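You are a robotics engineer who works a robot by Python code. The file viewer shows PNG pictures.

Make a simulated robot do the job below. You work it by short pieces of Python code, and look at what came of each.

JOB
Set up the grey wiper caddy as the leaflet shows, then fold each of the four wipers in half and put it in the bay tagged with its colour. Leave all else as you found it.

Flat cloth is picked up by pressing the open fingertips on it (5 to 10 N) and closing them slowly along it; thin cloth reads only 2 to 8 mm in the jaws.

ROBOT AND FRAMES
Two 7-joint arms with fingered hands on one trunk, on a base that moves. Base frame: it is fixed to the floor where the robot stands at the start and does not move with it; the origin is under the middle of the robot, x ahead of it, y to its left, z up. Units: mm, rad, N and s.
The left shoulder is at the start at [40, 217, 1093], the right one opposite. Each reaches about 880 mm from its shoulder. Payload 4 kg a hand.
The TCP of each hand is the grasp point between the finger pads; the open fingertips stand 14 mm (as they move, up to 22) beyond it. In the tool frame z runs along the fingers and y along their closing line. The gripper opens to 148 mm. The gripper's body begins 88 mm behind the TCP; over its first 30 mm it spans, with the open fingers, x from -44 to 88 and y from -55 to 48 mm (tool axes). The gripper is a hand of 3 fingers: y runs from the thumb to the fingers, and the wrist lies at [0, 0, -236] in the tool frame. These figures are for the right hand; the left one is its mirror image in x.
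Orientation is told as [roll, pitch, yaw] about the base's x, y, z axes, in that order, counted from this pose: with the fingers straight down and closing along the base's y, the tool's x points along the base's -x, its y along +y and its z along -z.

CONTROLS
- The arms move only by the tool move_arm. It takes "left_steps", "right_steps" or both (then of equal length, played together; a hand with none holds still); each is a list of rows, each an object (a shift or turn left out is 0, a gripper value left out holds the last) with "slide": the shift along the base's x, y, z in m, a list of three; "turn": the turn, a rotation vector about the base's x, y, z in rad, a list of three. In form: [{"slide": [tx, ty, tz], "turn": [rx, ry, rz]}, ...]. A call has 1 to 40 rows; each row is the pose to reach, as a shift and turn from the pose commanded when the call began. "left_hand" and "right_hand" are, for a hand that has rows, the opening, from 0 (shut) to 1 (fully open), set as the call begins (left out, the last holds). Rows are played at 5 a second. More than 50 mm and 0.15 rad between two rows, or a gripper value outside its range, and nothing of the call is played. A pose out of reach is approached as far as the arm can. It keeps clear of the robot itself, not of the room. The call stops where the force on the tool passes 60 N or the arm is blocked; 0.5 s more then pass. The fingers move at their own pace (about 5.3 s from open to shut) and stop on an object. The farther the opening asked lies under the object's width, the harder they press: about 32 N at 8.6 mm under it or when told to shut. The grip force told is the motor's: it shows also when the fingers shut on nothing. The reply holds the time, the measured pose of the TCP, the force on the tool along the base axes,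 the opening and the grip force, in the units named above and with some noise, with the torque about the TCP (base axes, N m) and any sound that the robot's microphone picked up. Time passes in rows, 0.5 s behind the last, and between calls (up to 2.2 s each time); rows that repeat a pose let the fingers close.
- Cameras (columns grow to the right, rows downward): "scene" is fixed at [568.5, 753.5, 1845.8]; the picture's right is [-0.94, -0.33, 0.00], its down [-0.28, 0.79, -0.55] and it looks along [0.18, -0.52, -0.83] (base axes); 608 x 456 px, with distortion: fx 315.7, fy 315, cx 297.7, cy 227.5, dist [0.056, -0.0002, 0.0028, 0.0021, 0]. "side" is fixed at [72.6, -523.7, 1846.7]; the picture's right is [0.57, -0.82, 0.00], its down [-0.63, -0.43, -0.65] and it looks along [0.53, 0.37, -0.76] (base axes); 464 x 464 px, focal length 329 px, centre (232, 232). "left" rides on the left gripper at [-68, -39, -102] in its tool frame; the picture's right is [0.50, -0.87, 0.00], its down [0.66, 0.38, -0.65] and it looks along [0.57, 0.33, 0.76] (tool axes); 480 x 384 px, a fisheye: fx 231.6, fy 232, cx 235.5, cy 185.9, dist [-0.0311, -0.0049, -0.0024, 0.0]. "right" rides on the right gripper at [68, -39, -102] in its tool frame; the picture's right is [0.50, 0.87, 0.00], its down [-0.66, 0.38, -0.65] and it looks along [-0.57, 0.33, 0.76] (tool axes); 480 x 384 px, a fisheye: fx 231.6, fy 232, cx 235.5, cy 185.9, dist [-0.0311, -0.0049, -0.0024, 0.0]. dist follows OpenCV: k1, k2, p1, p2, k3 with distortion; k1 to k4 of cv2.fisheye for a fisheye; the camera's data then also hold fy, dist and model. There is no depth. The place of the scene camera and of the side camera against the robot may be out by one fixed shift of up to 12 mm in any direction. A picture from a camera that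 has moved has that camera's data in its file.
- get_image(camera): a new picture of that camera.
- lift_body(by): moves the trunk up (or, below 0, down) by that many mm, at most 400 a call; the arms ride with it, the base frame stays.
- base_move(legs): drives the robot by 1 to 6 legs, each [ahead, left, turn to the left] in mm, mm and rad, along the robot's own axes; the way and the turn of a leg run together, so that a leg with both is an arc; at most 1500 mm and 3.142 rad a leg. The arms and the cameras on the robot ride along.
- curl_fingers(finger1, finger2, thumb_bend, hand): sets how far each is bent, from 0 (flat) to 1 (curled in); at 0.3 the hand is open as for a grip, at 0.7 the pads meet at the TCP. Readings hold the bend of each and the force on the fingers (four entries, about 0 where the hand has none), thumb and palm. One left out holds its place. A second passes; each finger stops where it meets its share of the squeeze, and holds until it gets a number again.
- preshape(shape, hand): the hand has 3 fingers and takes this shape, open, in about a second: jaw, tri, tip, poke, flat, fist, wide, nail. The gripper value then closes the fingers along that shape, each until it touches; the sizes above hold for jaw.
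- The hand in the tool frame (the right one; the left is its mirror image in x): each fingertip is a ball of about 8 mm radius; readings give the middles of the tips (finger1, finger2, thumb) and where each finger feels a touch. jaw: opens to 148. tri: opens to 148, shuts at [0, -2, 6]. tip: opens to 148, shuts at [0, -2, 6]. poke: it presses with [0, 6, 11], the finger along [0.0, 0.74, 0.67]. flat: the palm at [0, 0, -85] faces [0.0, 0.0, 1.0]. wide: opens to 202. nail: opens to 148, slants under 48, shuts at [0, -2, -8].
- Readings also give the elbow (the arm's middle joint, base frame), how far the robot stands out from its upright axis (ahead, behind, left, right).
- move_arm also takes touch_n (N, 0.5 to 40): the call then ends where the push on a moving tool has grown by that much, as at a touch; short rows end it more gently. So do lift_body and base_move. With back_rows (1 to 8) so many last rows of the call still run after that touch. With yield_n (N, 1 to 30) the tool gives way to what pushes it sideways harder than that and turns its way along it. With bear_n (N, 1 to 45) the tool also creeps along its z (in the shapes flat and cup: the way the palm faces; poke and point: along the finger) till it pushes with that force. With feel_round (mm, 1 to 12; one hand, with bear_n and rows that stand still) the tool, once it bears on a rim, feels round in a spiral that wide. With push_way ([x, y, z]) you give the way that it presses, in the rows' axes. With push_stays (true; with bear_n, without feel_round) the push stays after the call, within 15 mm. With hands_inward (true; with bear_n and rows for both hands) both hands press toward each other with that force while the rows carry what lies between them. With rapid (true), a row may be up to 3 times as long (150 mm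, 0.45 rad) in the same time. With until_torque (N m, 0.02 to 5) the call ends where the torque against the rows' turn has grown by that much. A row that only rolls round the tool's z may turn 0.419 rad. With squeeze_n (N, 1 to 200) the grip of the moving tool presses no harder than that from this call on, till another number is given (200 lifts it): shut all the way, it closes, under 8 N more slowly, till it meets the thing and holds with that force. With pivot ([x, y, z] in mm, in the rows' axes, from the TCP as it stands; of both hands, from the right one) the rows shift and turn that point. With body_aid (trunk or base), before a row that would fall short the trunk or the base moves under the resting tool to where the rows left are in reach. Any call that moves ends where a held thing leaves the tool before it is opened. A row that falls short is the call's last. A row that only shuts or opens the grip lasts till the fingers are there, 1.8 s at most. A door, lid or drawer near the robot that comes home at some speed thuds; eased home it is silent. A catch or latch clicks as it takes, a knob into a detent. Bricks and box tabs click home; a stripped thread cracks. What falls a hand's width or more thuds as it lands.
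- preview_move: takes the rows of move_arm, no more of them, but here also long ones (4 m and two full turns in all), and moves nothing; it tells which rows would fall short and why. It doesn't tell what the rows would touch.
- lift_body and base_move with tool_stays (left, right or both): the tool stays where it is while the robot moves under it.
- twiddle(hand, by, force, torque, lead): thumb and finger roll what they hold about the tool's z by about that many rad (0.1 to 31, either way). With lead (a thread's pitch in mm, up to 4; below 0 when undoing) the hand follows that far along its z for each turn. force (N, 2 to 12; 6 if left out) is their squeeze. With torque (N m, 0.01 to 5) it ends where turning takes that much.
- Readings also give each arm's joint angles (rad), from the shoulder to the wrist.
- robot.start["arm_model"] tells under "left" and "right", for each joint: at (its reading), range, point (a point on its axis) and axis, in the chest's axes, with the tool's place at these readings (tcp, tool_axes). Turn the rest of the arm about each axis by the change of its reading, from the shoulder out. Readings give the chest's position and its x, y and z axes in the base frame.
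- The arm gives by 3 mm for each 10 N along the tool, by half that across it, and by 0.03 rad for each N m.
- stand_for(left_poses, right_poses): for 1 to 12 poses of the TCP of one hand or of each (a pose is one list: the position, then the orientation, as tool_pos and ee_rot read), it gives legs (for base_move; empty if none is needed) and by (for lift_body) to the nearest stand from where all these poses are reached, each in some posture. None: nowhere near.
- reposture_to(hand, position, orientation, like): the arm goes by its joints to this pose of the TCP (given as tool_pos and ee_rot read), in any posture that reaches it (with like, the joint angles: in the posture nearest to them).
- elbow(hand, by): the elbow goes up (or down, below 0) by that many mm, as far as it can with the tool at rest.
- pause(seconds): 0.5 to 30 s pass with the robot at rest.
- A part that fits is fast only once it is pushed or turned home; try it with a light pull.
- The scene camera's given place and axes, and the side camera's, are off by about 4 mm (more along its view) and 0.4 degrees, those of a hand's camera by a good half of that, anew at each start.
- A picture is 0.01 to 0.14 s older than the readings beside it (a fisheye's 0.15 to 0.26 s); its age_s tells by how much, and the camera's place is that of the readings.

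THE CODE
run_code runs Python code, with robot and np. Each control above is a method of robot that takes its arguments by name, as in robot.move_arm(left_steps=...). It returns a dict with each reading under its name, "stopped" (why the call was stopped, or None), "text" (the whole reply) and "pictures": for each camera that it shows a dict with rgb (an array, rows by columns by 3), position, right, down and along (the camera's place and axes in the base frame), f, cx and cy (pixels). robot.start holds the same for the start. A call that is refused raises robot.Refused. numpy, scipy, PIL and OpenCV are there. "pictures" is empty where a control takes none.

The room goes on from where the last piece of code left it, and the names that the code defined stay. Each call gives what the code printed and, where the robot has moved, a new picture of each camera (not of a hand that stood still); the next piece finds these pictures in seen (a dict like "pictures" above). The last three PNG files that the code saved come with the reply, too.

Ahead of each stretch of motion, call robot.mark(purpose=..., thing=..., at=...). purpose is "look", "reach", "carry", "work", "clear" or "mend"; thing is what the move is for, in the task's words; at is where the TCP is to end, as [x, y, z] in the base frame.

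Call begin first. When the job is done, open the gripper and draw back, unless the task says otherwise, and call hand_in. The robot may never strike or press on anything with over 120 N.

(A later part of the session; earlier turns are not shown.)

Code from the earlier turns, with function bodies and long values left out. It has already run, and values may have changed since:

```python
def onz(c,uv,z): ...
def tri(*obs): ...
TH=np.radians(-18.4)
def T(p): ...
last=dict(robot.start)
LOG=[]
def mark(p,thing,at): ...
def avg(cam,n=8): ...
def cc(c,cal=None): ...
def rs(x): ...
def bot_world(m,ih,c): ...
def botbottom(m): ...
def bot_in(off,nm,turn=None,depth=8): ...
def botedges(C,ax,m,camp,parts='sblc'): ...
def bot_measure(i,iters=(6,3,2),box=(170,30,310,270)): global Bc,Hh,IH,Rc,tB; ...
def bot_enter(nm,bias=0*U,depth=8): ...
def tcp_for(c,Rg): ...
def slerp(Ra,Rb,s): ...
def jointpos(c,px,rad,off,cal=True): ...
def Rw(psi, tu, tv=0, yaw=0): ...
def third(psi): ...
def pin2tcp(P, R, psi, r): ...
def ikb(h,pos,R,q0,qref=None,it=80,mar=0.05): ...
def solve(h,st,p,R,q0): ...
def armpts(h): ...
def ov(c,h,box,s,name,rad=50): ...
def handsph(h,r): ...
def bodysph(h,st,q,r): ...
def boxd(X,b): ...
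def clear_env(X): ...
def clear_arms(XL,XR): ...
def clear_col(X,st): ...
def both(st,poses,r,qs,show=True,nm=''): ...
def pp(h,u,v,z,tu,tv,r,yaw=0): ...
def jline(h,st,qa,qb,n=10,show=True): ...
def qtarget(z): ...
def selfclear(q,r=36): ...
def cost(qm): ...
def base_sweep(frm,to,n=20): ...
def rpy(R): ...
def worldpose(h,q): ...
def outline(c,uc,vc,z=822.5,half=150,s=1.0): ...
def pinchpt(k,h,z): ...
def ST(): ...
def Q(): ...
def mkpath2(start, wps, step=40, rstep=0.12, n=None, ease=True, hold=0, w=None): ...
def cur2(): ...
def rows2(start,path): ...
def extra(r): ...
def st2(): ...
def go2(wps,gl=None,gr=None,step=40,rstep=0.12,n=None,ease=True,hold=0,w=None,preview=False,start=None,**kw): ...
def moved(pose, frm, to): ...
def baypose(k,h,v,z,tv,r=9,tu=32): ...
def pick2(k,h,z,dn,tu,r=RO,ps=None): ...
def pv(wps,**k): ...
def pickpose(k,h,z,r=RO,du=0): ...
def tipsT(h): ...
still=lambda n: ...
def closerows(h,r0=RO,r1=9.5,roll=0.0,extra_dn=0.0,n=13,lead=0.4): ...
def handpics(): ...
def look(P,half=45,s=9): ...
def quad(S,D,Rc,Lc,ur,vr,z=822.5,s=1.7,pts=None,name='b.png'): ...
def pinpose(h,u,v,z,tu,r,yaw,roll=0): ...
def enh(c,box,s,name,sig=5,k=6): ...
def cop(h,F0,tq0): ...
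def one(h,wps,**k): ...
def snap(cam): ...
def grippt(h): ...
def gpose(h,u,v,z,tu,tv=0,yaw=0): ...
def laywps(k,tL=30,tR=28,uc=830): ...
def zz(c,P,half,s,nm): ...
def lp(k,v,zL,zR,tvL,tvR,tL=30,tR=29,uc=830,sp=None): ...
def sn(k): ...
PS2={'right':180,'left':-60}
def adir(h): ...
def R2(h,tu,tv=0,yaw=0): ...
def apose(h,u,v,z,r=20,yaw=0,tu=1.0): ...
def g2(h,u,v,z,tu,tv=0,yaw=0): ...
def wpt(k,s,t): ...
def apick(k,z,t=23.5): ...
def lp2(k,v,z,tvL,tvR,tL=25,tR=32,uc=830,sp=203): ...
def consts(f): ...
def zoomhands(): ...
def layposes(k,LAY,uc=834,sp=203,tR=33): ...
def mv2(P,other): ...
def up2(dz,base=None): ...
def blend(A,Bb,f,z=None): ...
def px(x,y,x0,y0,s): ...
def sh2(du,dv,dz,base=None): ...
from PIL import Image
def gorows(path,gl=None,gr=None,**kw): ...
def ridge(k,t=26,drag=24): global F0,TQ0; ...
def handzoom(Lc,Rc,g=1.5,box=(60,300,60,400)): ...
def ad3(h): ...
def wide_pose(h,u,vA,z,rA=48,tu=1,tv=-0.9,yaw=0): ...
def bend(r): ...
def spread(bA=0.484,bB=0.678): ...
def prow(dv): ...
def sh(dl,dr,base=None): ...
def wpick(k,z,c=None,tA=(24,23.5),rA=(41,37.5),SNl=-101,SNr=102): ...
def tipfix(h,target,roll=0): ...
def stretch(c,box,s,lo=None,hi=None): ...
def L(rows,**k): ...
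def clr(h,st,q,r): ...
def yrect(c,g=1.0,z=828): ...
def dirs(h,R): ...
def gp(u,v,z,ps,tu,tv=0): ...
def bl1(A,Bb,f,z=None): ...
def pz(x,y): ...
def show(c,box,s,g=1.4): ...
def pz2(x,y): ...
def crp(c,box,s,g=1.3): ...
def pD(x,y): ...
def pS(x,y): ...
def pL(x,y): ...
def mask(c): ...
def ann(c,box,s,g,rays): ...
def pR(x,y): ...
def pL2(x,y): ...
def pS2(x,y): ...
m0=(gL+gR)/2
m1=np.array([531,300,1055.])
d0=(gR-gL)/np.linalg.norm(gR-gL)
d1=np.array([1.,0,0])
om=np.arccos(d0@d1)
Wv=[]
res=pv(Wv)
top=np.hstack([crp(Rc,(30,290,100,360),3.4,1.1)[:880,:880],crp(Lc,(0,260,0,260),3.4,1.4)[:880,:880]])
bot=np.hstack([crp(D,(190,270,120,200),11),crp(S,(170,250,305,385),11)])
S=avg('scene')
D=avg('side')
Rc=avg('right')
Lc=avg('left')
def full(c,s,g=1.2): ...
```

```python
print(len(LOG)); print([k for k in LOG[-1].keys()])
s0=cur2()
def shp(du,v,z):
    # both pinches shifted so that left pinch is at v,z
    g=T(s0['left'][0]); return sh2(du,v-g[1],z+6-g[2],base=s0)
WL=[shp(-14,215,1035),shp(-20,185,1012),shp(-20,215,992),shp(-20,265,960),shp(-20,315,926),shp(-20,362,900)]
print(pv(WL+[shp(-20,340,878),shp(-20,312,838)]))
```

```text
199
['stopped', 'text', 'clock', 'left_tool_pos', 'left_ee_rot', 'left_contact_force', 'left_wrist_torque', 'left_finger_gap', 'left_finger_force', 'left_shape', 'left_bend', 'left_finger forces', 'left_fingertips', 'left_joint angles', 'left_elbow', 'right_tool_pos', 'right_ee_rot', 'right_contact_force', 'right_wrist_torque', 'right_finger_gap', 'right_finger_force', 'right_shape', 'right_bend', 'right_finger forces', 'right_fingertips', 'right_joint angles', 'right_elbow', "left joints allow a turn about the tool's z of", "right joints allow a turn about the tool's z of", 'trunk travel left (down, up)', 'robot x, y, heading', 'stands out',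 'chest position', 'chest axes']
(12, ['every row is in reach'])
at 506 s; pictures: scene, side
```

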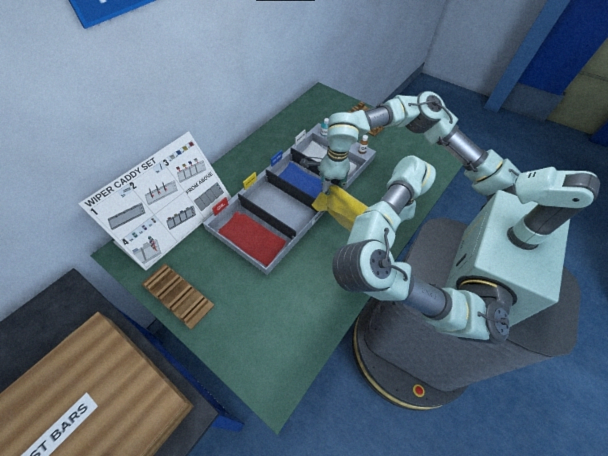

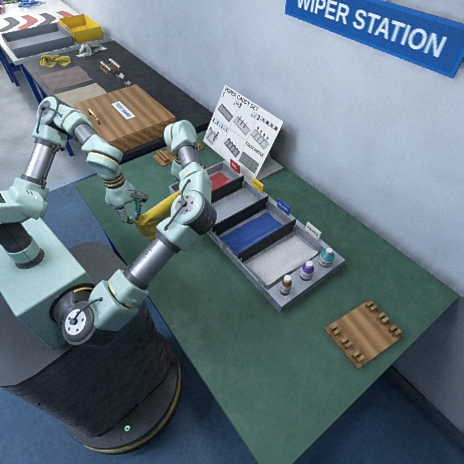

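```python
def logline(i):
    l=LOG[i]
    try:
        x,y,a=l['robot x, y, heading'];t=T([x,y,0])
        print(i,l['clock'],'st',np.round([t[0],t[1],np.degrees(a-TH)],0),'cz',round(l['chest position'][2]),'L',T(l['left_tool_pos']).round(),'R',T(l['right_tool_pos']).round(),'bL',l.get('left_bend'),'bR',l.get('right_bend'))
    except Exception as e: print(i,'ERR',e)
for i in range(105,len(LOG)): logline(i)
```

```text
8.] R [932. 444. 868.] bL [0.69, 0.67, 0.7] bR [0.7, 0.68, 0.7]
133 368.9 st [100. 467.  23.] cz 1094 L [714. 461. 938.] R [916. 456. 938.] bL [0.65, 0.65, 0.65] bR [0.65, 0.65, 0.65]
134 372.4 st [100. 467.  23.] cz 1094 L [422. 504. 912.] R [625. 499. 913.] bL [0.63, 0.64, 0.63] bR [0.64, 0.64, 0.63]
135 374.6 st [107. 613.  23.] cz 1094 L [425. 648. 912.] R [629. 642. 913.] bL [0.63, 0.64, 0.63] bR [0.64, 0.64, 0.63]
136 376.3 st [107. 613.  23.] cz 1094 L [424. 652. 841.] R [628. 646. 842.] bL [0.63, 0.64, 0.63] bR [0.64, 0.64, 0.63]
137 379.0 st [107. 612.  23.] cz 1094 L [424. 628. 837.] R [628. 623. 837.] bL [0.63, 0.65, 0.63] bR [0.64, 0.64, 0.64]
138 381.0 st [107. 613.  23.] cz 1094 L [424. 653. 836.] R [628. 647. 837.] bL [0.63, 0.66, 0.64] bR [0.64, 0.64, 0.64]
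139 382.5 st [107. 613.  23.] cz 1094 L [424. 626. 844.] R [627. 616. 846.] bL [0.63, 0.63, 0.63] bR [0.64, 0.64, 0.64]
140 383.4 st [107. 613.  23.] cz 1094 L [424. 625. 844.] R [627. 616. 846.] bL [0.63, 0.63, 0.63] bR [0.67, 0.67, 0.48]
141 384.3 st [107. 613.  23.] cz 1094 L [424. 626. 844.] R [627. 616. 846.] bL [0.66, 0.49, 0.67] bR [0.67, 0.67, 0.48]
142 386.0 st [107. 613.  23.] cz 1094 L [423. 630. 836.] R [627. 618. 836.] bL [0.66, 0.48, 0.67] bR [0.67, 0.67, 0.48]
143 386.8 st [107. 613.  23.] cz 1094 L [423. 630. 836.] R [627. 620. 836.] bL [0.66, 0.48, 0.67] bR [0.67, 0.66, 0.57]
144 387.9 st [107. 613.  23.] cz 1094 L [423. 634. 837.] R [627. 620. 836.] bL [0.66, 0.51, 0.67] bR [0.67, 0.66, 0.57]
145 388.4 st [107. 613.  23.] cz 1094 L [423. 633. 837.] R [627. 620. 836.] bL [0.66, 0.53, 0.67] bR [0.67, 0.66, 0.57]
146 389.7 st [107. 613.  23.] cz 1094 L [423. 632. 836.] R [627. 620. 836.] bL [0.66, 0.55, 0.67] bR [0.67, 0.66, 0.57]
147 391.1 st [107. 613.  23.] cz 1094 L [423. 635. 841.] R [627. 620. 836.] bL [0.69, 0.56, 0.7] bR [0.67, 0.66, 0.58]
148 392.4 st [107. 612.  23.] cz 1094 L [424. 632. 838.] R [626. 621. 837.] bL [0.69, 0.66, 0.7] bR [0.7, 0.69, 0.69]
149 394.4 st [107. 613.  23.] cz 1094 L [424. 630. 864.] R [627. 618. 862.] bL [0.69, 0.67, 0.7] bR [0.69, 0.69, 0.7]
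150 395.7 st [107. 613.  23.] cz 1094 L [424. 631. 884.] R [627. 618. 886.] bL [0.69, 0.67, 0.7] bR [0.69, 0.69, 0.7]
151 397.5 st [107. 613.  23.] cz 1094 L [424. 655. 843.] R [627. 646. 843.] bL [0.69, 0.67, 0.7] bR [0.69, 0.69, 0.7]
152 399.8 st [107. 613.  23.] cz 1094 L [418. 694. 865.] R [621. 692. 865.] bL [0.65, 0.65, 0.65] bR [0.64, 0.65, 0.65]
153 401.2 st [107. 613.  23.] cz 1094 L [418. 704. 839.] R [622. 703. 840.] bL [0.65, 0.65, 0.65] bR [0.64, 0.65, 0.65]
154 404.5 st [107. 613.  23.] cz 1094 L [420. 786. 836.] R [624. 791. 836.] bL [0.65, 0.65, 0.65] bR [0.65, 0.64, 0.65]
155 406.3 st [107. 613.  23.] cz 1094 L [423. 670. 844.] R [624. 668. 846.] bL [0.65, 0.65, 0.64] bR [0.65, 0.65, 0.65]
156 407.2 st [107. 613.  23.] cz 1094 L [423. 670. 844.] R [624. 668. 846.] bL [0.65, 0.65, 0.64] bR [0.67, 0.67, 0.55]
157 408.1 st [107. 613.  23.] cz 1094 L [423. 670. 844.] R [624. 668. 846.] bL [0.67, 0.52, 0.67] bR [0.67, 0.67, 0.55]
158 409.8 st [107. 613.  23.] cz 1094 L [423. 669. 836.] R [624. 669. 836.] bL [0.67, 0.52, 0.67] bR [0.67, 0.67, 0.55]
159 410.6 st [107. 613.  23.] cz 1094 L [423. 669. 836.] R [624. 672. 837.] bL [0.67, 0.52, 0.67] bR [0.67, 0.67, 0.63]
160 411.7 st [107. 613.  23.] cz 1094 L [423. 674. 838.] R [624. 672. 837.] bL [0.67, 0.55, 0.67] bR [0.67, 0.67, 0.63]
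161 412.6 st [107. 613.  23.] cz 1094 L [423. 674. 838.] R [624. 672. 837.] bL [0.67, 0.58, 0.67] bR [0.67, 0.67, 0.63]
162 413.8 st [107. 613.  23.] cz 1094 L [423. 671. 836.] R [624. 672. 837.] bL [0.67, 0.64, 0.67] bR [0.67, 0.67, 0.63]
163 414.7 st [107. 613.  23.] cz 1094 L [423. 671. 836.] R [624. 670. 837.] bL [0.67, 0.65, 0.67] bR [0.68, 0.68, 0.69]
164 415.6 st [107. 613.  23.] cz 1094 L [422. 671. 837.] R [624. 670. 837.] bL [0.69, 0.66, 0.71] bR [0.68, 0.68, 0.69]
165 417.9 st [107. 613.  23.] cz 1094 L [423. 670. 885.] R [624. 668. 883.] bL [0.69, 0.67, 0.71] bR [0.68, 0.68, 0.69]
166 423.4 st [107. 613.  23.] cz 1094 L [ 735.  752. 1038.] R [ 935.  748. 1038.] bL [0.69, 0.67, 0.71] bR [0.67, 0.68, 0.69]
167 427.4 st [ 93. 136.  23.] cz 1094 L [ 727.  273. 1038.] R [ 926.  268. 1038.] bL [0.69, 0.67, 0.71] bR [0.67, 0.68, 0.69]
168 434.0 st [ 93. 136.  23.] cz 1094 L [729. 118. 867.] R [929. 114. 868.] bL [0.69, 0.67, 0.71] bR [0.67, 0.68, 0.69]
169 436.2 st [ 93. 136.  23.] cz 1094 L [713. 130. 938.] R [913. 126. 938.] bL [0.65, 0.65, 0.65] bR [0.65, 0.65, 0.65]
170 439.7 st [ 93. 136.  23.] cz 1094 L [411. 220. 905.] R [613. 210. 906.] bL [0.65, 0.65, 0.65] bR [0.65, 0.65, 0.65]
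171 441.7 st [106. -30.  23.] cz 1094 L [422.  51. 905.] R [624.  41. 906.] bL [0.65, 0.65, 0.65] bR [0.65, 0.65, 0.65]
172 442.5 st [106. -30.  23.] cz 1094 L [422.  53. 905.] R [624.  43. 906.] bL [0.65, 0.65, 0.65] bR [0.67, 0.67, 0.54]
173 443.4 st [106. -30.  23.] cz 1094 L [422.  52. 905.] R [624.  43. 906.] bL [0.67, 0.52, 0.67] bR [0.67, 0.67, 0.54]
174 445.2 st [106. -30.  23.] cz 1094 L [420.  51. 841.] R [623.  41. 840.] bL [0.67, 0.52, 0.67] bR [0.67, 0.67, 0.54]
175 446.8 st [106. -30.  23.] cz 1094 L [420.  50. 836.] R [623.  40. 836.] bL [0.67, 0.52, 0.67] bR [0.67, 0.67, 0.54]
176 447.6 st [106. -30.  23.] cz 1094 L [420.  50. 836.] R [623.  42. 836.] bL [0.67, 0.52, 0.67] bR [0.67, 0.67, 0.63]
177 448.9 st [106. -30.  23.] cz 1094 L [420.  55. 839.] R [623.  42. 836.] bL [0.67, 0.55, 0.67] bR [0.67, 0.67, 0.64]
178 449.9 st [106. -30.  23.] cz 1094 L [420.  51. 836.] R [623.  42. 836.] bL [0.67, 0.65, 0.67] bR [0.67, 0.67, 0.64]
179 451.4 st [106. -30.  23.] cz 1094 L [420.  44. 851.] R [623.  42. 836.] bL [0.67, 0.66, 0.67] bR [0.67, 0.67, 0.64]
180 452.3 st [106. -30.  23.] cz 1094 L [420.  44. 851.] R [623.  42. 836.] bL [0.67, 0.55, 0.67] bR [0.67, 0.67, 0.64]
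181 453.5 st [106. -30.  23.] cz 1094 L [420.  42. 837.] R [623.  42. 836.] bL [0.67, 0.55, 0.67] bR [0.67, 0.67, 0.64]
182 454.5 st [106. -30.  23.] cz 1094 L [419.  43. 837.] R [623.  42. 836.] bL [0.67, 0.62, 0.67] bR [0.67, 0.67, 0.64]
183 455.8 st [106. -30.  23.] cz 1094 L [419.  42. 837.] R [622.  42. 837.] bL [0.67, 0.63, 0.67] bR [0.68, 0.68, 0.69]
184 456.7 st [106. -30.  23.] cz 1094 L [419.  43. 838.] R [622.  42. 837.] bL [0.68, 0.65, 0.71] bR [0.68, 0.68, 0.69]
185 459.0 st [106. -30.  23.] cz 1094 L [420.  41. 881.] R [623.  41. 881.] bL [0.69, 0.67, 0.7] bR [0.68, 0.68, 0.69]
186 464.6 st [106. -30.  23.] cz 1094 L [ 728.  106. 1038.] R [ 930.  101. 1038.] bL [0.69, 0.67, 0.7] bR [0.68, 0.68, 0.7]
187 470.4 st [106. -30.  23.] cz 1094 L [730. -48. 867.] R [931. -53. 868.] bL [0.69, 0.67, 0.7] bR [0.68, 0.68, 0.7]
188 472.4 st [106. -30.  23.] cz 1094 L [719. -23. 962.] R [921. -26. 963.] bL [0.66, 0.65, 0.65] bR [0.65, 0.65, 0.65]
189 474.7 st [108. 216.   8.] cz 1094 L [704.  66. 963.] R [897.  10. 963.] bL [0.66, 0.65, 0.65] bR [0.65, 0.65, 0.65]
190 477.6 st [108. 216.   8.] cz 1094 L [738. 340. 902.] R [897.   9. 963.] bL [0.61, 0.61, 0.61] bR [0.65, 0.65, 0.65]
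191 481.1 st [108. 216.   8.] cz 1094 L [733. 339. 842.] R [897.   8. 963.] bL [0.61, 0.61, 0.61] bR [0.65, 0.65, 0.65]
192 482.1 st [108. 216.   8.] cz 1094 L [734. 339. 844.] R [897.   9. 963.] bL [0.65, 0.66, 0.7] bR [0.65, 0.65, 0.65]
193 484.0 st [108. 216.   8.] cz 1094 L [716. 347. 897.] R [897.   9. 963.] bL [0.68, 0.67, 0.7] bR [0.65, 0.65, 0.65]
194 488.0 st [108. 216.   8.] cz 1094 L [ 553.  300. 1169.] R [897.   9. 963.] bL [0.68, 0.67, 0.7] bR [0.65, 0.65, 0.65]
195 496.2 st [108. 216.   8.] cz 1094 L [ 553.  301. 1170.] R [ 641.  161. 1007.] bL [0.68, 0.67, 0.7] bR [0.57, 0.57, 0.57]
196 499.6 st [108. 216.   8.] cz 1094 L [ 553.  301. 1170.] R [592. 240. 952.] bL [0.68, 0.67, 0.7] bR [0.51, 0.51, 0.51]
197 500.8 st [108. 216.   8.] cz 1094 L [ 553.  301. 1170.] R [592. 240. 952.] bL [0.68, 0.67, 0.7] bR [0.69, 0.67, 0.7]
198 506.1 st [108. 216.   8.] cz 1094 L [ 421.  303. 1060.] R [ 639.  298. 1061.] bL [0.68, 0.67, 0.7] bR [0.69, 0.67, 0.7]
at 506 s; pictures: none, as the robot has not moved
```

```python
qs={h:np.array(last[h+'_joint angles']) for h in('left','right')}
st=ST()
for P in WL+[shp(-20,312,838),shp(-20,500,832)]:
    qs=both(st,P,20,qs,nm=str(T(P['left'][0]).round()))
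```

```text
[ 407.  215. 1041.] left e 0 sw 394 [ 2.18  0.17 -1.57  2.04 -1.5   1.6  -0.87] elb [ 406.  510. 1305.] ('div1', np.float64(286.9)) col 83.6
   [ 407.  215. 1041.] right e 0 sw 517 [ 2.01  0.38 -1.7   1.49 -1.79  1.91 -1.12] elb [ 501.  -56. 1243.] ('div1', np.float64(143.5)) col 258.3
     arms (np.float64(114.5), 26, 26)
   [ 401.  185. 1018.] left e 0 sw 397 [ 2.15  0.08 -1.58  2.03 -1.53  1.54 -0.77] elb [ 418.  477. 1296.] ('div1', np.float64(283.9)) col 60.5
   [ 401.  185. 1018.] right e 0 sw 493 [ 1.98  0.47 -1.7   1.61 -1.81  1.87 -1.08] elb [ 500.  -88. 1229.] ('div1', np.float64(134.6)) col 240.5
     arms (np.float64(114.5), 26, 26)
   [401. 215. 998.] left e 0 sw 372 [ 2.11  0.16 -1.61  2.13 -1.57  1.51 -0.74] elb [ 421.  505. 1284.] ('div1', np.float64(269.9)) col 52.5
   [401. 215. 998.] right e 0 sw 498 [ 1.93  0.4  -1.69  1.59 -1.83  1.83 -1.02] elb [ 510.  -63. 1217.] ('div1', np.float64(106.8)) col 238.3
     arms (np.float64(114.5), 26, 26)
   [401. 265. 966.] left e 0 sw 335 [ 2.07  0.29 -1.68  2.27 -1.65  1.47 -0.73] elb [ 418.  553. 1264.] ('div1', np.float64(255.0)) col 43.7
   [401. 265. 966.] right e 0 sw 511 [ 1.86  0.28 -1.69  1.52 -1.86  1.78 -0.95] elb [ 523.  -19. 1198.] ('div1', np.float64(75.8)) col 238.5
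     arms (np.float64(114.5), 26, 26)
   [401. 315. 932.] left e 0 sw 306 [ 2.02  0.42 -1.78  2.38 -1.74  1.43 -0.75] elb [ 408.  601. 1241.] ('front', np.float64(245.9)) col 38.5
   [401. 315. 932.] right e 0 sw 531 [ 1.8   0.15 -1.7   1.42 -1.89  1.73 -0.9 ] elb [ 529.   30. 1175.] ('front', np.float64(66.5)) col 242.9
     arms (np.float64(114.5), 26, 26)
   [401. 362. 906.] left e 0 sw 288 [ 1.99  0.57 -1.88  2.45 -1.83  1.41 -0.81] elb [ 387.  647. 1221.] ('front', np.float64(236.0)) col 44.3
   [401. 362. 906.] right e 0 sw 555 [ 1.74  0.02 -1.71  1.27 -1.9   1.7  -0.89] elb [ 527.   78. 1156.] ('front', np.float64(47.4)) col 249.1
     arms (np.float64(114.5), 26, 26)
   [401. 312. 844.] left e 0 sw 299 [ 1.84  0.36 -1.94  2.41 -2.03  1.35 -0.58] elb [ 438.  585. 1180.] ('front', np.float64(222.7)) col 35.4
   [401. 312. 844.] right e 0 sw 525 [ 1.64  0.16 -1.75  1.45 -1.98  1.6  -0.81] elb [ 537.   27. 1119.] ('front', np.float64(12.3)) col 227.6
     arms (np.float64(114.5), 26, 26)
   [401. 500. 838.] left e 0 sw 290 [ 2.02  0.98 -2.25  2.44 -2.01  1.32 -1.2 ] elb [ 282.  752. 1176.] ('front', np.float64(222.2)) col 79.8
   [401. 500. 838.] right e 161 sw 627 [ 1.75 -0.35 -2.25  0.68 -1.26  1.37 -0.87] elb [ 482.  198. 1136.] ('div2', np.float64(-10.5)) col 231.2
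     arms (np.float64(157.6), 34, 29)
at 506 s; pictures: none, as the robot has not moved
```

```python
s0=cur2()
WL=[shp(-14,205,1036),shp(-20,163,1013),shp(-20,190,992),shp(-20,238,961),shp(-20,288,928),shp(-20,336,902)]
print(pv(WL))
mark('mend','yellow wiper: lay it out flat on the table to refold it',WL[-1]['left'][0])
r=go2(WL,step=24,rstep=0.08)
S=avg('scene');D=avg('side');Rc=avg('right');Lc=avg('left')
quad(S,D,Rc,Lc,(360,700),(100,480),z=822.5,s=1.7)
Image.fromarray(np.hstack([np.array(full(Lc,1.7,1.4)),np.array(full(Rc,1.7,1.1))])).save('h.png')
```

```text
(10, ['every row is in reach'])
left t 510.8 T [400.8 335.3 907.6] zdir [ 0.04 -0.07 -1.  ] ydir [ 0.5   0.87 -0.04] F [ 0.2 -0.6 -0.5] tq [ 0.1   0.03 -0.01] gap 0.7 gf 0.0 stop None
   q [ 1.98  0.47 -1.82  2.46 -1.84  1.42 -0.7 ] elb [ 411.  619. 1224.] tips [[-9.3, 6.7, 7.4], [10.0, 5.9, 7.3], [0.6, -7.3, 4.9]] stand [108.3 216.2   7.6] chestz 1094.3
   ff [0.1, 0.0, 0.0, 0.1, 0.0, 0.0] meanF [-0.48, -0.52, -1.35]
right t 510.8 T [619.5 334.1 907.6] zdir [ 0.04  0.07 -1.  ] ydir [ 0.17 -0.98 -0.06] F [0.4 0.  0.3] tq [-0.02  0.07  0.02] gap 0.0 gf 0.1 stop None
   q [ 1.76  0.12 -1.69  1.43 -1.93  1.71 -0.83] elb [ 536.   45. 1159.] tips [[7.7, 4.9, 6.4], [-10.7, 5.7, 8.6], [0.6, -5.8, 4.0]] stand [108.3 216.2   7.6] chestz 1094.3
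   ff [0.0, 0.0, 0.1, 0.1, 0.0, 0.1] meanF [1.39, 0.89, 2.81]
at 511 s; pictures: scene, right, left, side, b.png, h.png
```

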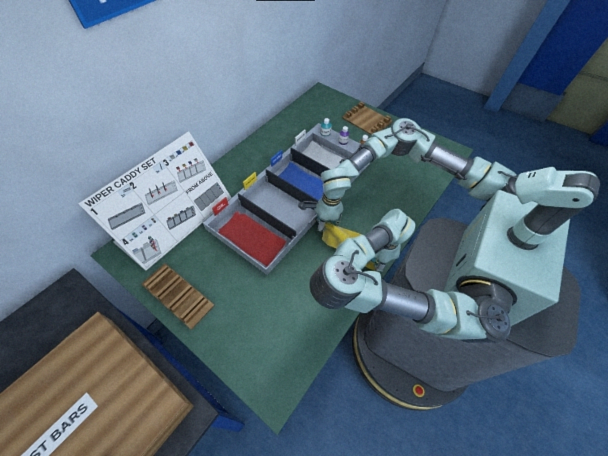

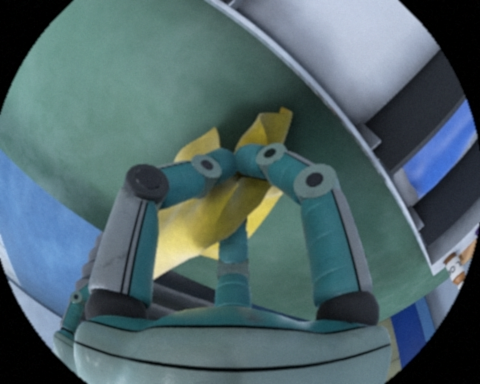

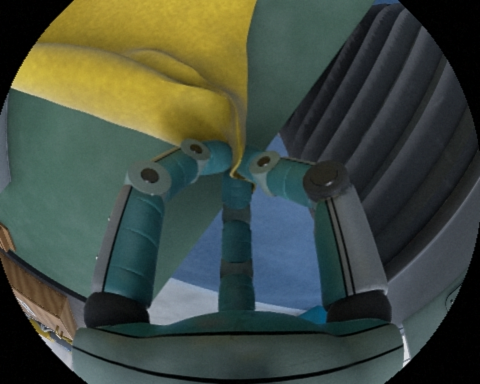

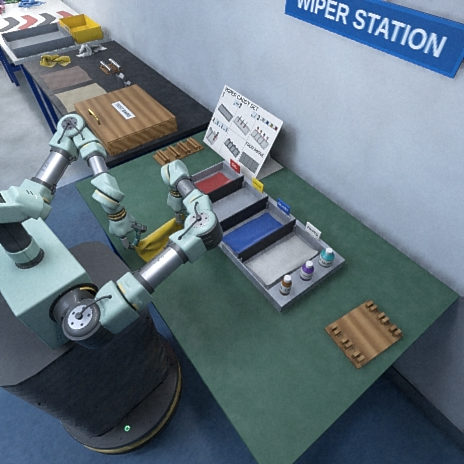

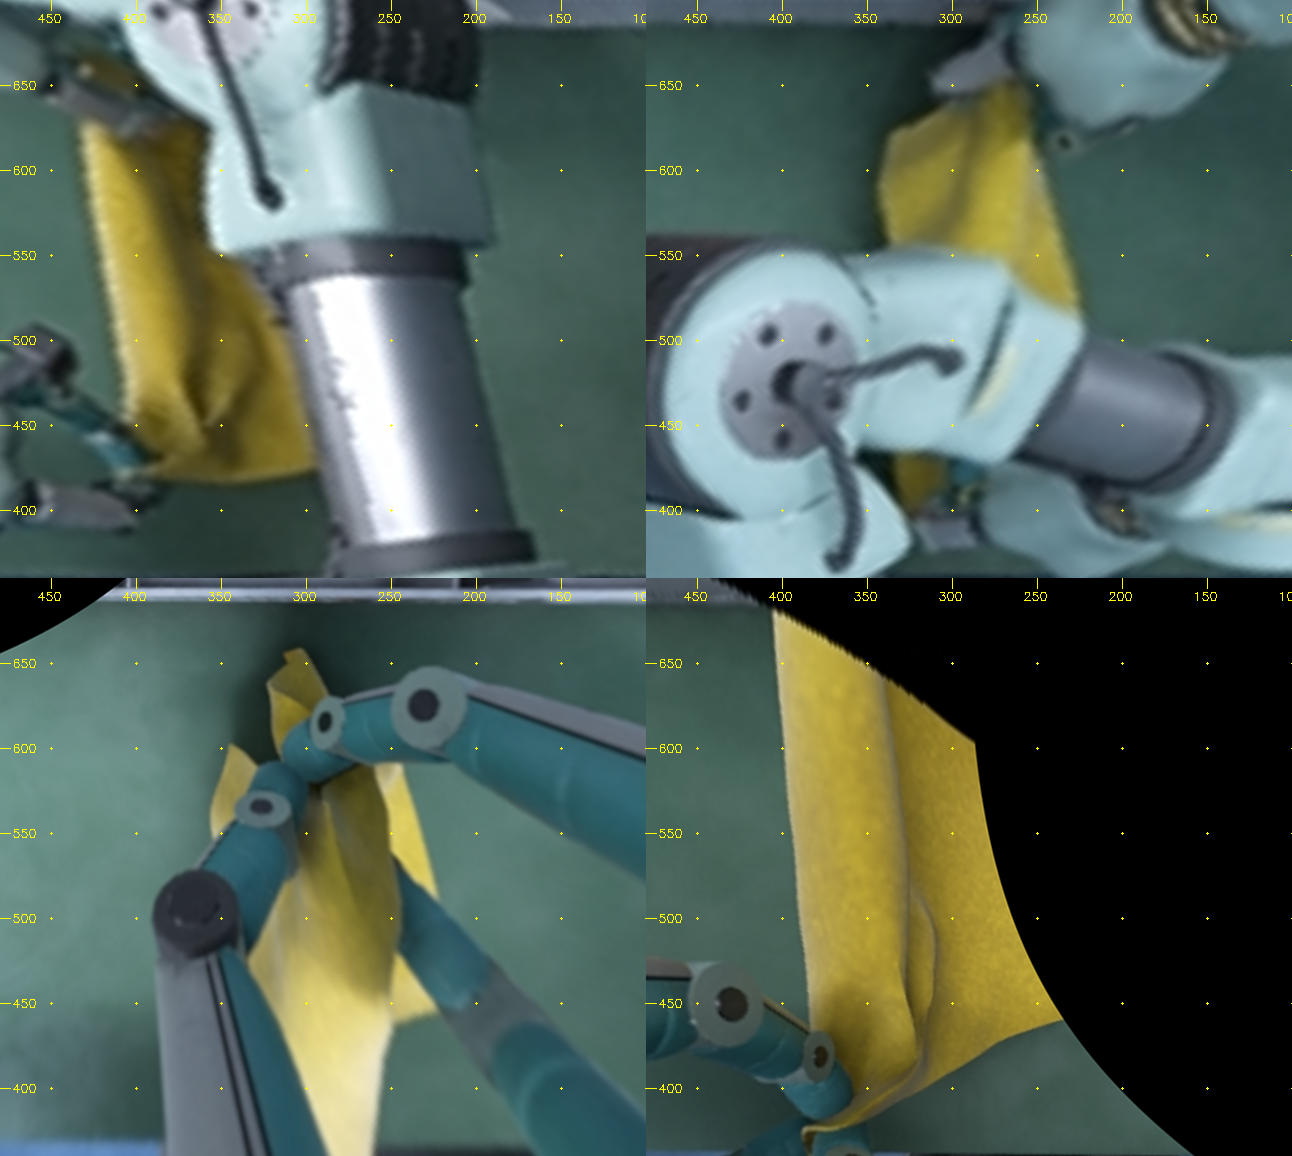

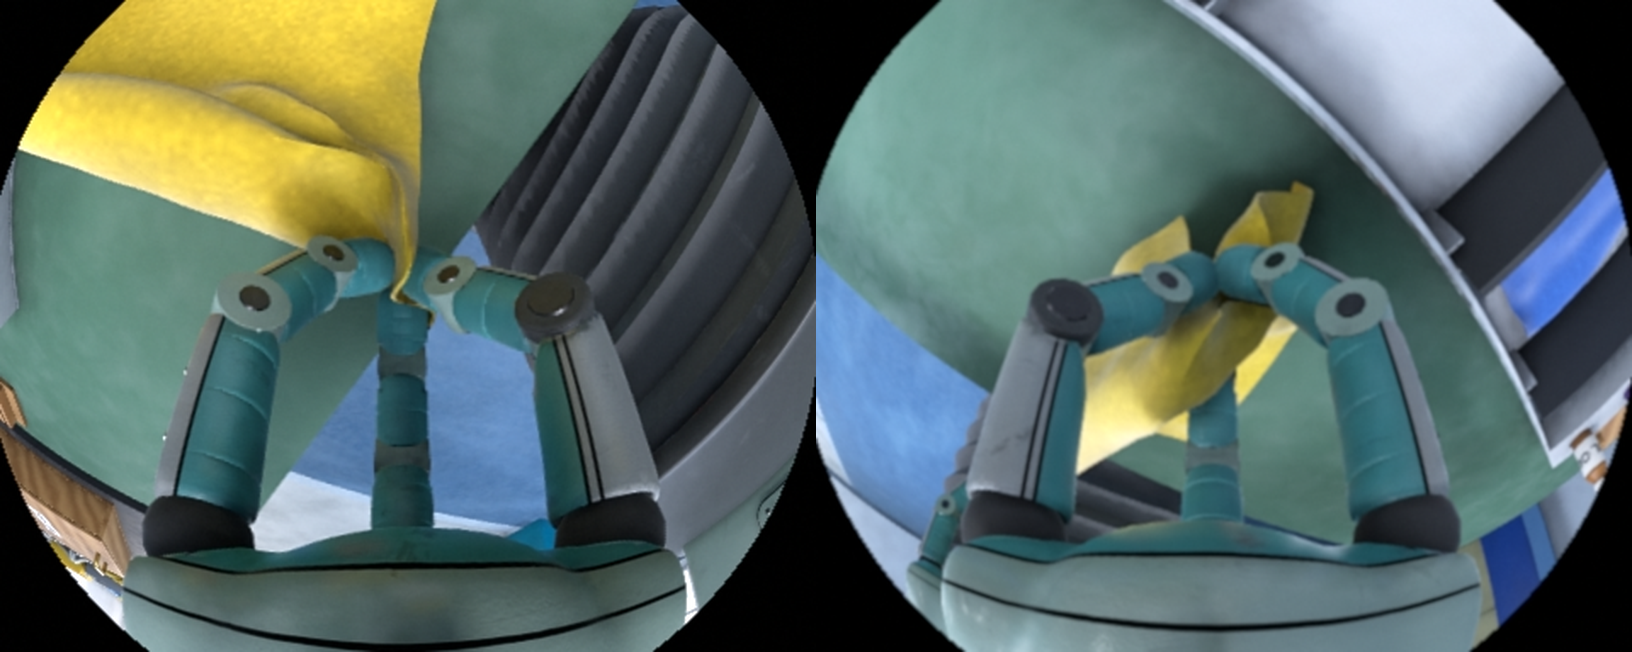

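```python
Rc=avg('right',12);S=avg('scene',10)
Image.fromarray(crp(Rc,(90,290,140,330),6,1.5)).save('a.png')
Image.fromarray(crp(S,(190,290,300,420),9,1.4)).save('b.png')
```

```text
at 511 s; pictures: a.png, b.png
```

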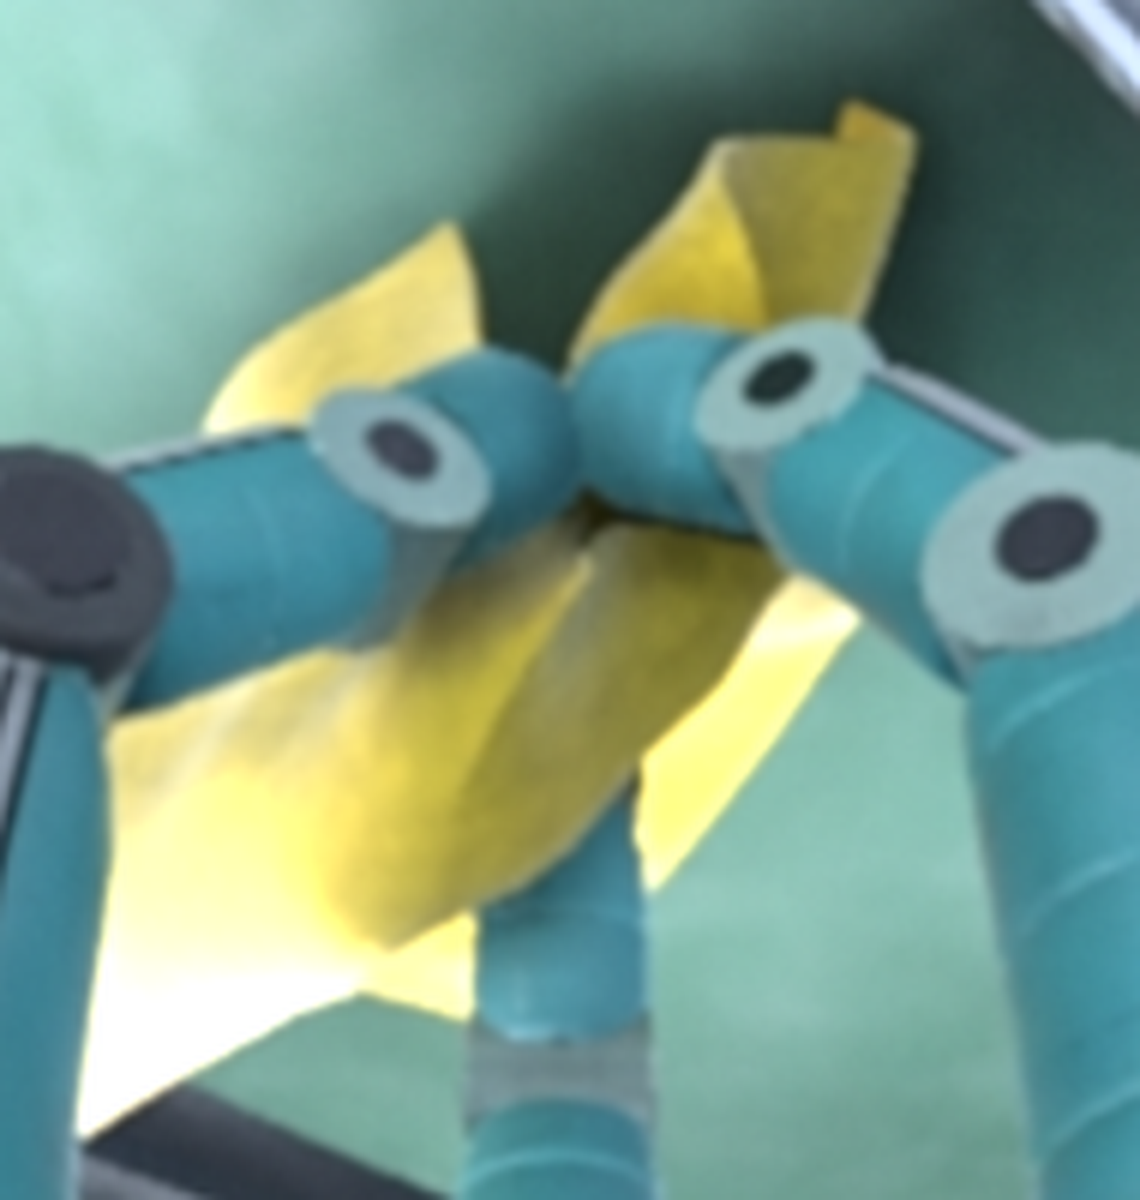

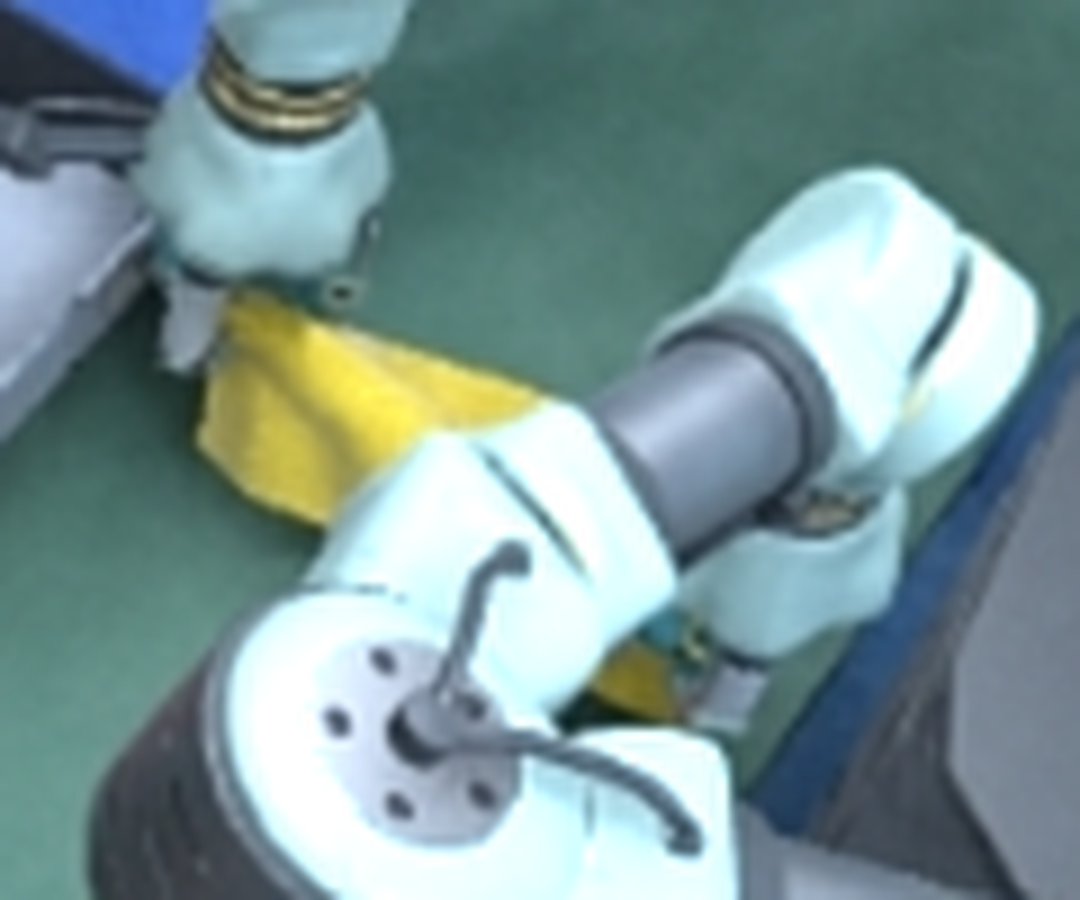

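```python
def zp(box,s,xy): return (box[2]+(xy[0]+0.5)/s-0.5, box[0]+(xy[1]+0.5)/s-0.5)
a=zp((90,290,140,330),6,(450,222)); b=zp((190,290,300,420),9,(198,440))
X,res=tri((cc(Rc),a),(cc(S),b)); print('Ca',T(X).round(1),res)
a2=zp((90,290,140,330),6,(215,405)); b2=zp((190,290,300,420),9,(245,495))
X,res=tri((cc(Rc),a2),(cc(S),b2)); print('hem2',T(X).round(1),res)
for z in (823,835,845,855): print(z,[T(onz(cc(S),zp((190,290,300,420),9,p),z)).round() for p in ((198,440),(245,495),(325,525),(595,695),(680,722))])
print(T(Rc['position']),T(Lc['position']))
```

```text
Ca [613.6 349.8 850.2] [array([-0.1, -0.2]), array([ 0., -0.])]
hem2 [579.6 362.7 861.6] [array([-1.5, -3.4]), array([ 0.7, -0.4])]
823 [array([622., 335., 823.]), array([591., 345., 823.]), array([557., 336., 823.]), array([429., 335., 823.]), array([397., 325., 823.])]
835 [array([618., 342., 835.]), array([588., 351., 835.]), array([554., 343., 835.]), array([428., 342., 835.]), array([396., 332., 835.])]
845 [array([615., 347., 845.]), array([585., 357., 845.]), array([551., 349., 845.]), array([427., 348., 845.]), array([395., 337., 845.])]
855 [array([612., 352., 855.]), array([582., 362., 855.]), array([549., 354., 855.]), array([425., 353., 855.]), array([394., 343., 855.])]
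[ 675.34  376.94 1013.7 ] [ 436.37  275.74 1014.4 ]
at 511 s; pictures: none, as the robot has not moved
```

```python
mark('mend','yellow wiper: set the short flap down and let go',sh2(0,-52,-63)['left'][0])
rows=[sh2(0,0,-3),sh2(0,-4,-9),sh2(0,-12,-17),sh2(0,-22,-26),sh2(0,-32,-36),sh2(0,-41,-47),sh2(0,-48,-57),sh2(0,-51,-63)]
r=gorows(rows,touch_n=None) if False else gorows(rows)
S=avg('scene',6);D=avg('side',6);Rc=avg('right',6);Lc=avg('left',6)
quad(S,D,Rc,Lc,(360,700),(100,480),z=822.5,s=1.7)
Image.fromarray(np.hstack([np.array(full(Lc,1.7,1.4)),np.array(full(Rc,1.7,1.1))])).save('h.png')
```

```text
left t 513.1 T [400.9 282.8 844.9] zdir [ 0.04 -0.07 -1.  ] ydir [ 0.5   0.87 -0.04] F [-0.3 -0.3 -0.1] tq [ 0.06 -0.04  0.01] gap 0.7 gf 0.0 stop None
   q [ 1.82  0.27 -1.89  2.4  -2.05  1.39 -0.5 ] elb [ 457.  553. 1176.] tips [[-9.3, 6.7, 7.4], [10.0, 5.9, 7.3], [0.6, -7.3, 4.9]] stand [108.3 216.2   7.6] chestz 1094.3
   ff [0.1, 0.1, 0.0, 0.1, 0.0, 0.1] meanF [-0.48, -0.52, -1.35]
right t 513.1 T [620.1 281.8 845.1] zdir [ 0.04  0.07 -1.  ] ydir [ 0.17 -0.98 -0.06] F [-0.8  0.5  0.6] tq [-0.07 -0.08  0.  ] gap 0.0 gf 0.0 stop None
   q [ 1.66  0.26 -1.74  1.58 -2.    1.61 -0.77] elb [ 543.   -6. 1122.] tips [[7.7, 4.9, 6.4], [-10.7, 5.7, 8.6], [0.6, -5.8, 4.0]] stand [108.3 216.2   7.6] chestz 1094.3
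   ff [0.1, 0.1, 0.0, 0.1, 0.0, 0.0] meanF [1.39, 0.89, 2.81]
at 513 s; pictures: scene, right, left, side, b.png, h.png
```

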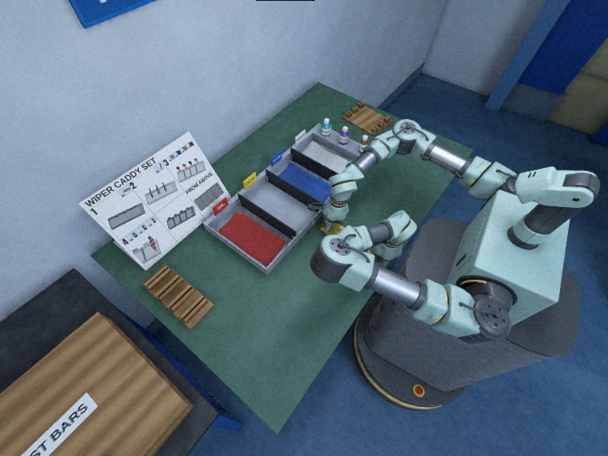

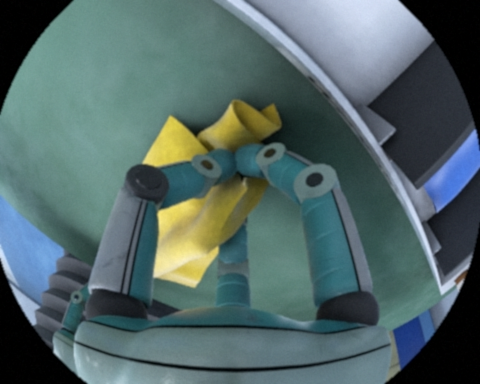

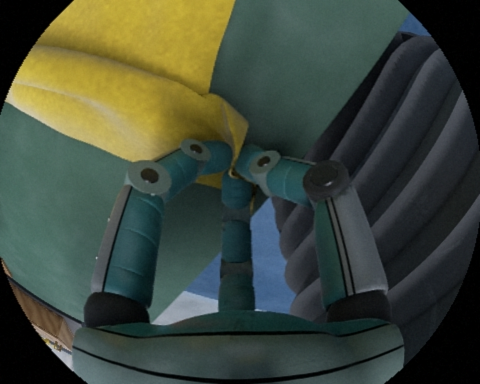

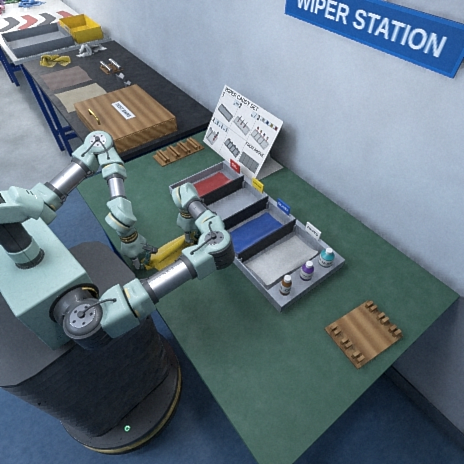

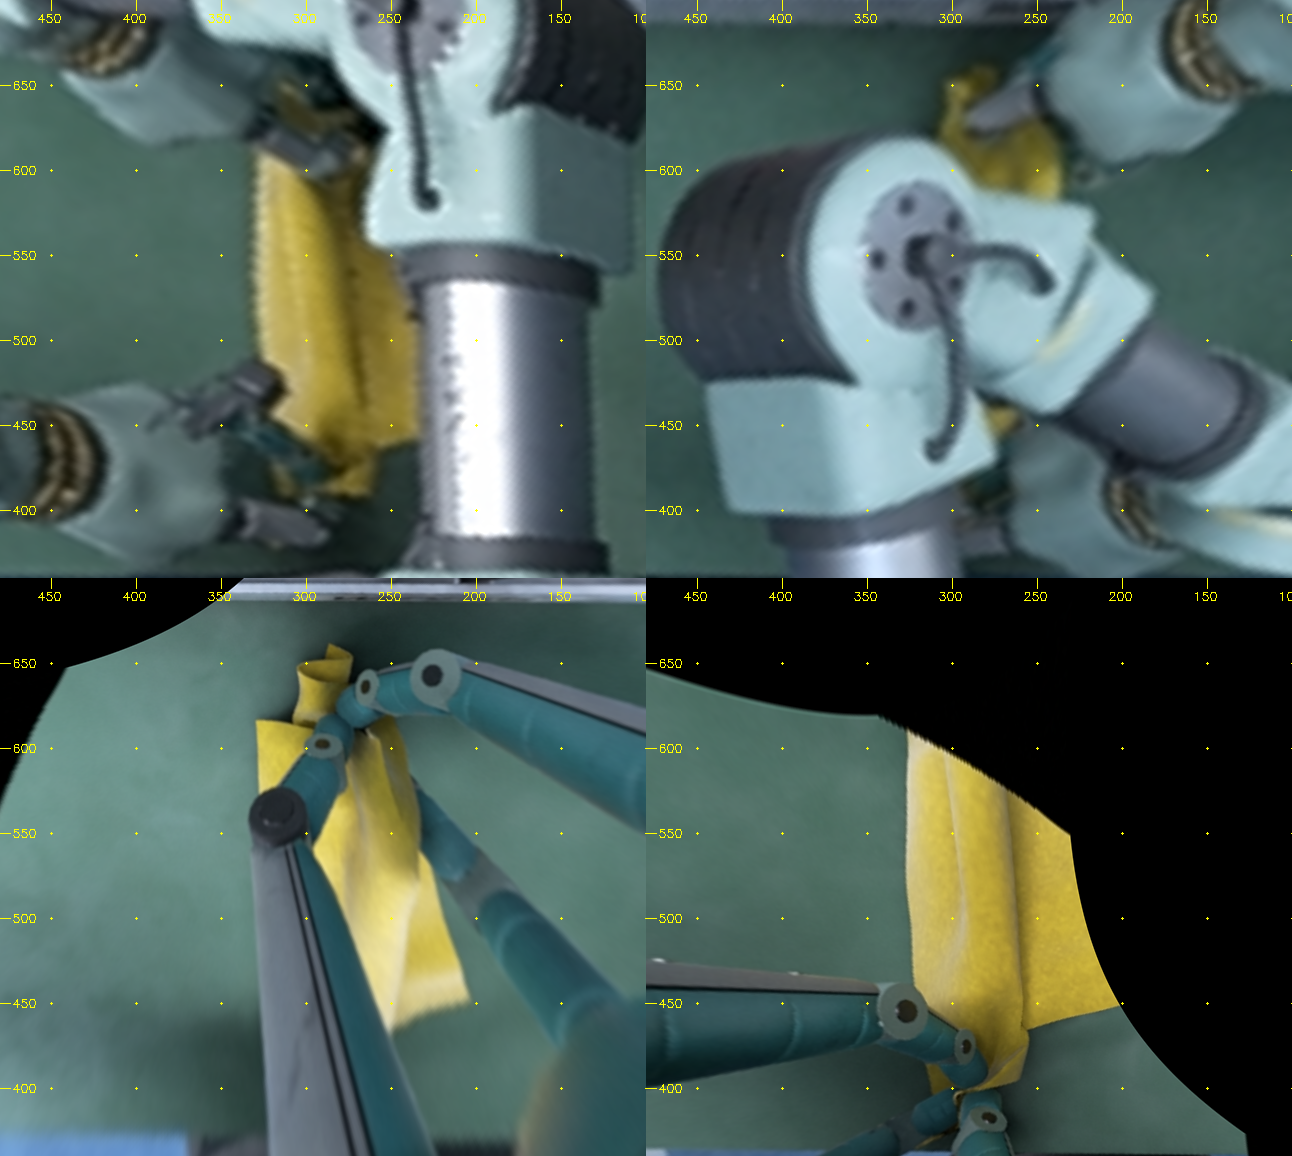

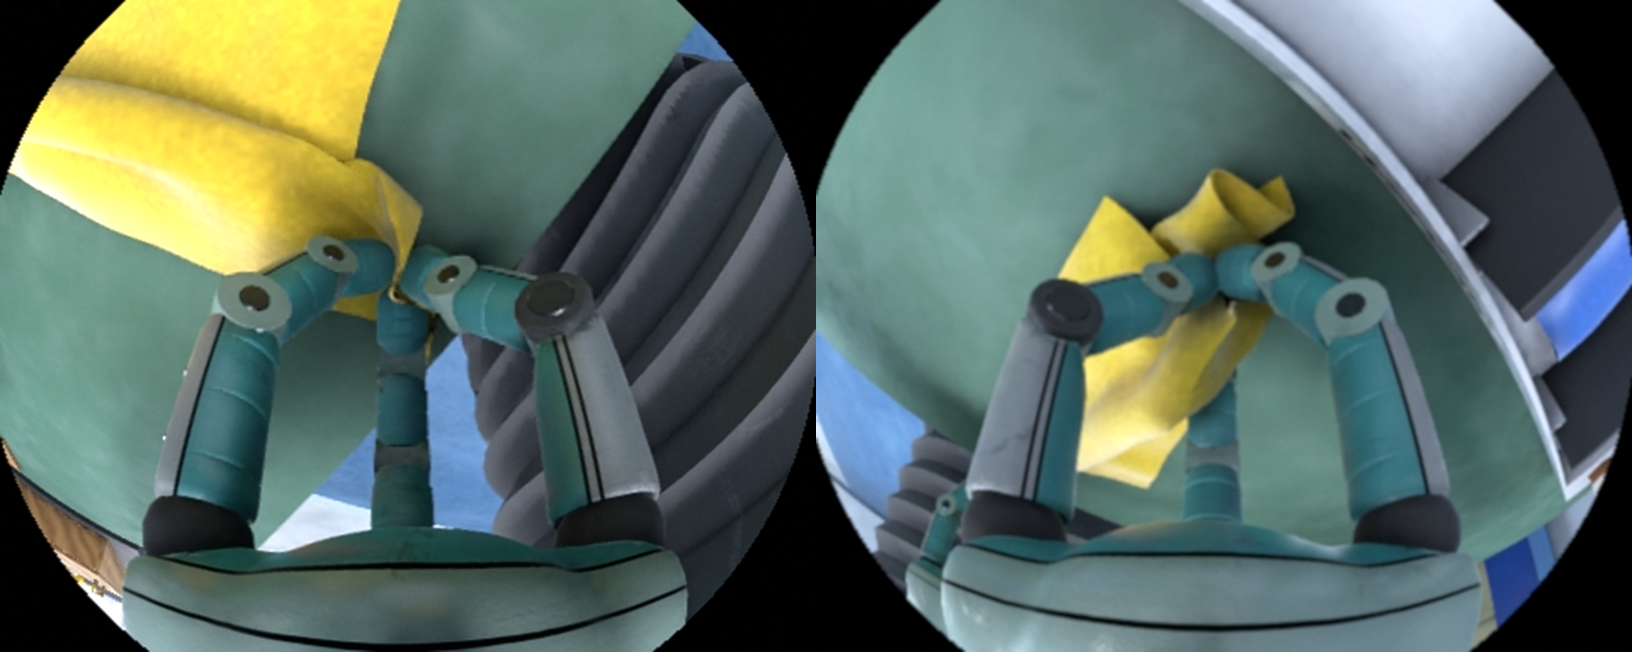

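```python
s0=cur2()
H={'left':gp(408,312,880,PS2['left'],1,-0.4),'right':gp(600,314,880,PS2['right'],1,-0.7)}
print(PS2)
mark('clear','yellow wiper: let go and hover over its left hem',H['left'][0])
first=[sh2(0,0,0),sh2(0,0,0.5),sh2(0,0.5,3),sh2(0,1,10)]
st_={h:first[-1][h] for h in s0}
path=mkpath2(st_,[blend(st_,H,0.25,872),H],step=14,rstep=0.11)
rows=first+[{h:path[h][i] for h in path} for i in range(len(path['left']))]
print(len(rows)); print(robot.preview_move(**rows2(s0,{h:[p[h] for p in rows] for h in s0}))['text'][:300])
r=gorows(rows,gl=15/148,gr=17/148)
S=avg('scene',6);D=avg('side',6);Rc=avg('right',6);Lc=avg('left',6)
quad(S,D,Rc,Lc,(340,700),(130,430),z=822.5,s=2.0)
Image.fromarray(np.hstack([np.array(full(Lc,1.7,1.4)),np.array(full(Rc,1.7,1.1))])).save('h.png')
```

```text
{'right': 180, 'left': -60}
12
every row is in reach
left fingertips at the last pose, as now bent (base frame): [[494.0, 162.0, 878.0], [490.0, 181.0, 876.0], [479.0, 169.0, 879.0]]
right fingertips at the last pose, as now bent (base frame): [[673.0, 101.0, 879.0], [655.0, 106.0, 878.0], [669.0, 114.0, 882.0]]
left t 516.6 T [408.3 312.7 886. ] zdir [ 0.01 -0.01 -1.  ] ydir [0.87 0.5  0.01] F [ 0.4 -1.1  0.3] tq [0.21 0.04 0.  ] gap 14.8 gf 0.1 stop None
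   q [ 2.    0.32 -1.91  2.37 -1.82  1.36 -1.18] elb [ 432.  570. 1232.] tips [[-14.0, 7.8, 5.3], [14.0, 8.0, 5.5], [-0.3, -15.2, 5.7]] stand [108.3 216.2   7.6] chestz 1093.9
   ff [0.1, 0.0, 0.0, 0.1, 0.0, 0.0] meanF [-0.48, -0.52, -1.35]
right t 516.6 T [600.2 314.5 885.9] zdir [ 0.02 -0.02 -1.  ] ydir [-0.   -1.    0.02] F [ 0.5  0.1 -0.5] tq [-0.01  0.06  0.  ] gap 16.3 gf 0.2 stop None
   q [ 1.75  0.12 -1.73  1.5  -1.95  1.76 -0.62] elb [ 538.   43. 1154.] tips [[13.9, 8.2, 5.9], [-14.9, 7.9, 5.5], [-0.6, -17.1, 5.9]] stand [108.3 216.2   7.6] chestz 1093.9
   ff [0.0, 0.1, 0.1, 0.1, 0.0, 0.0] meanF [1.39, 0.89, 2.81]
at 517 s; pictures: scene, right, left, side, b.png, h.png
```

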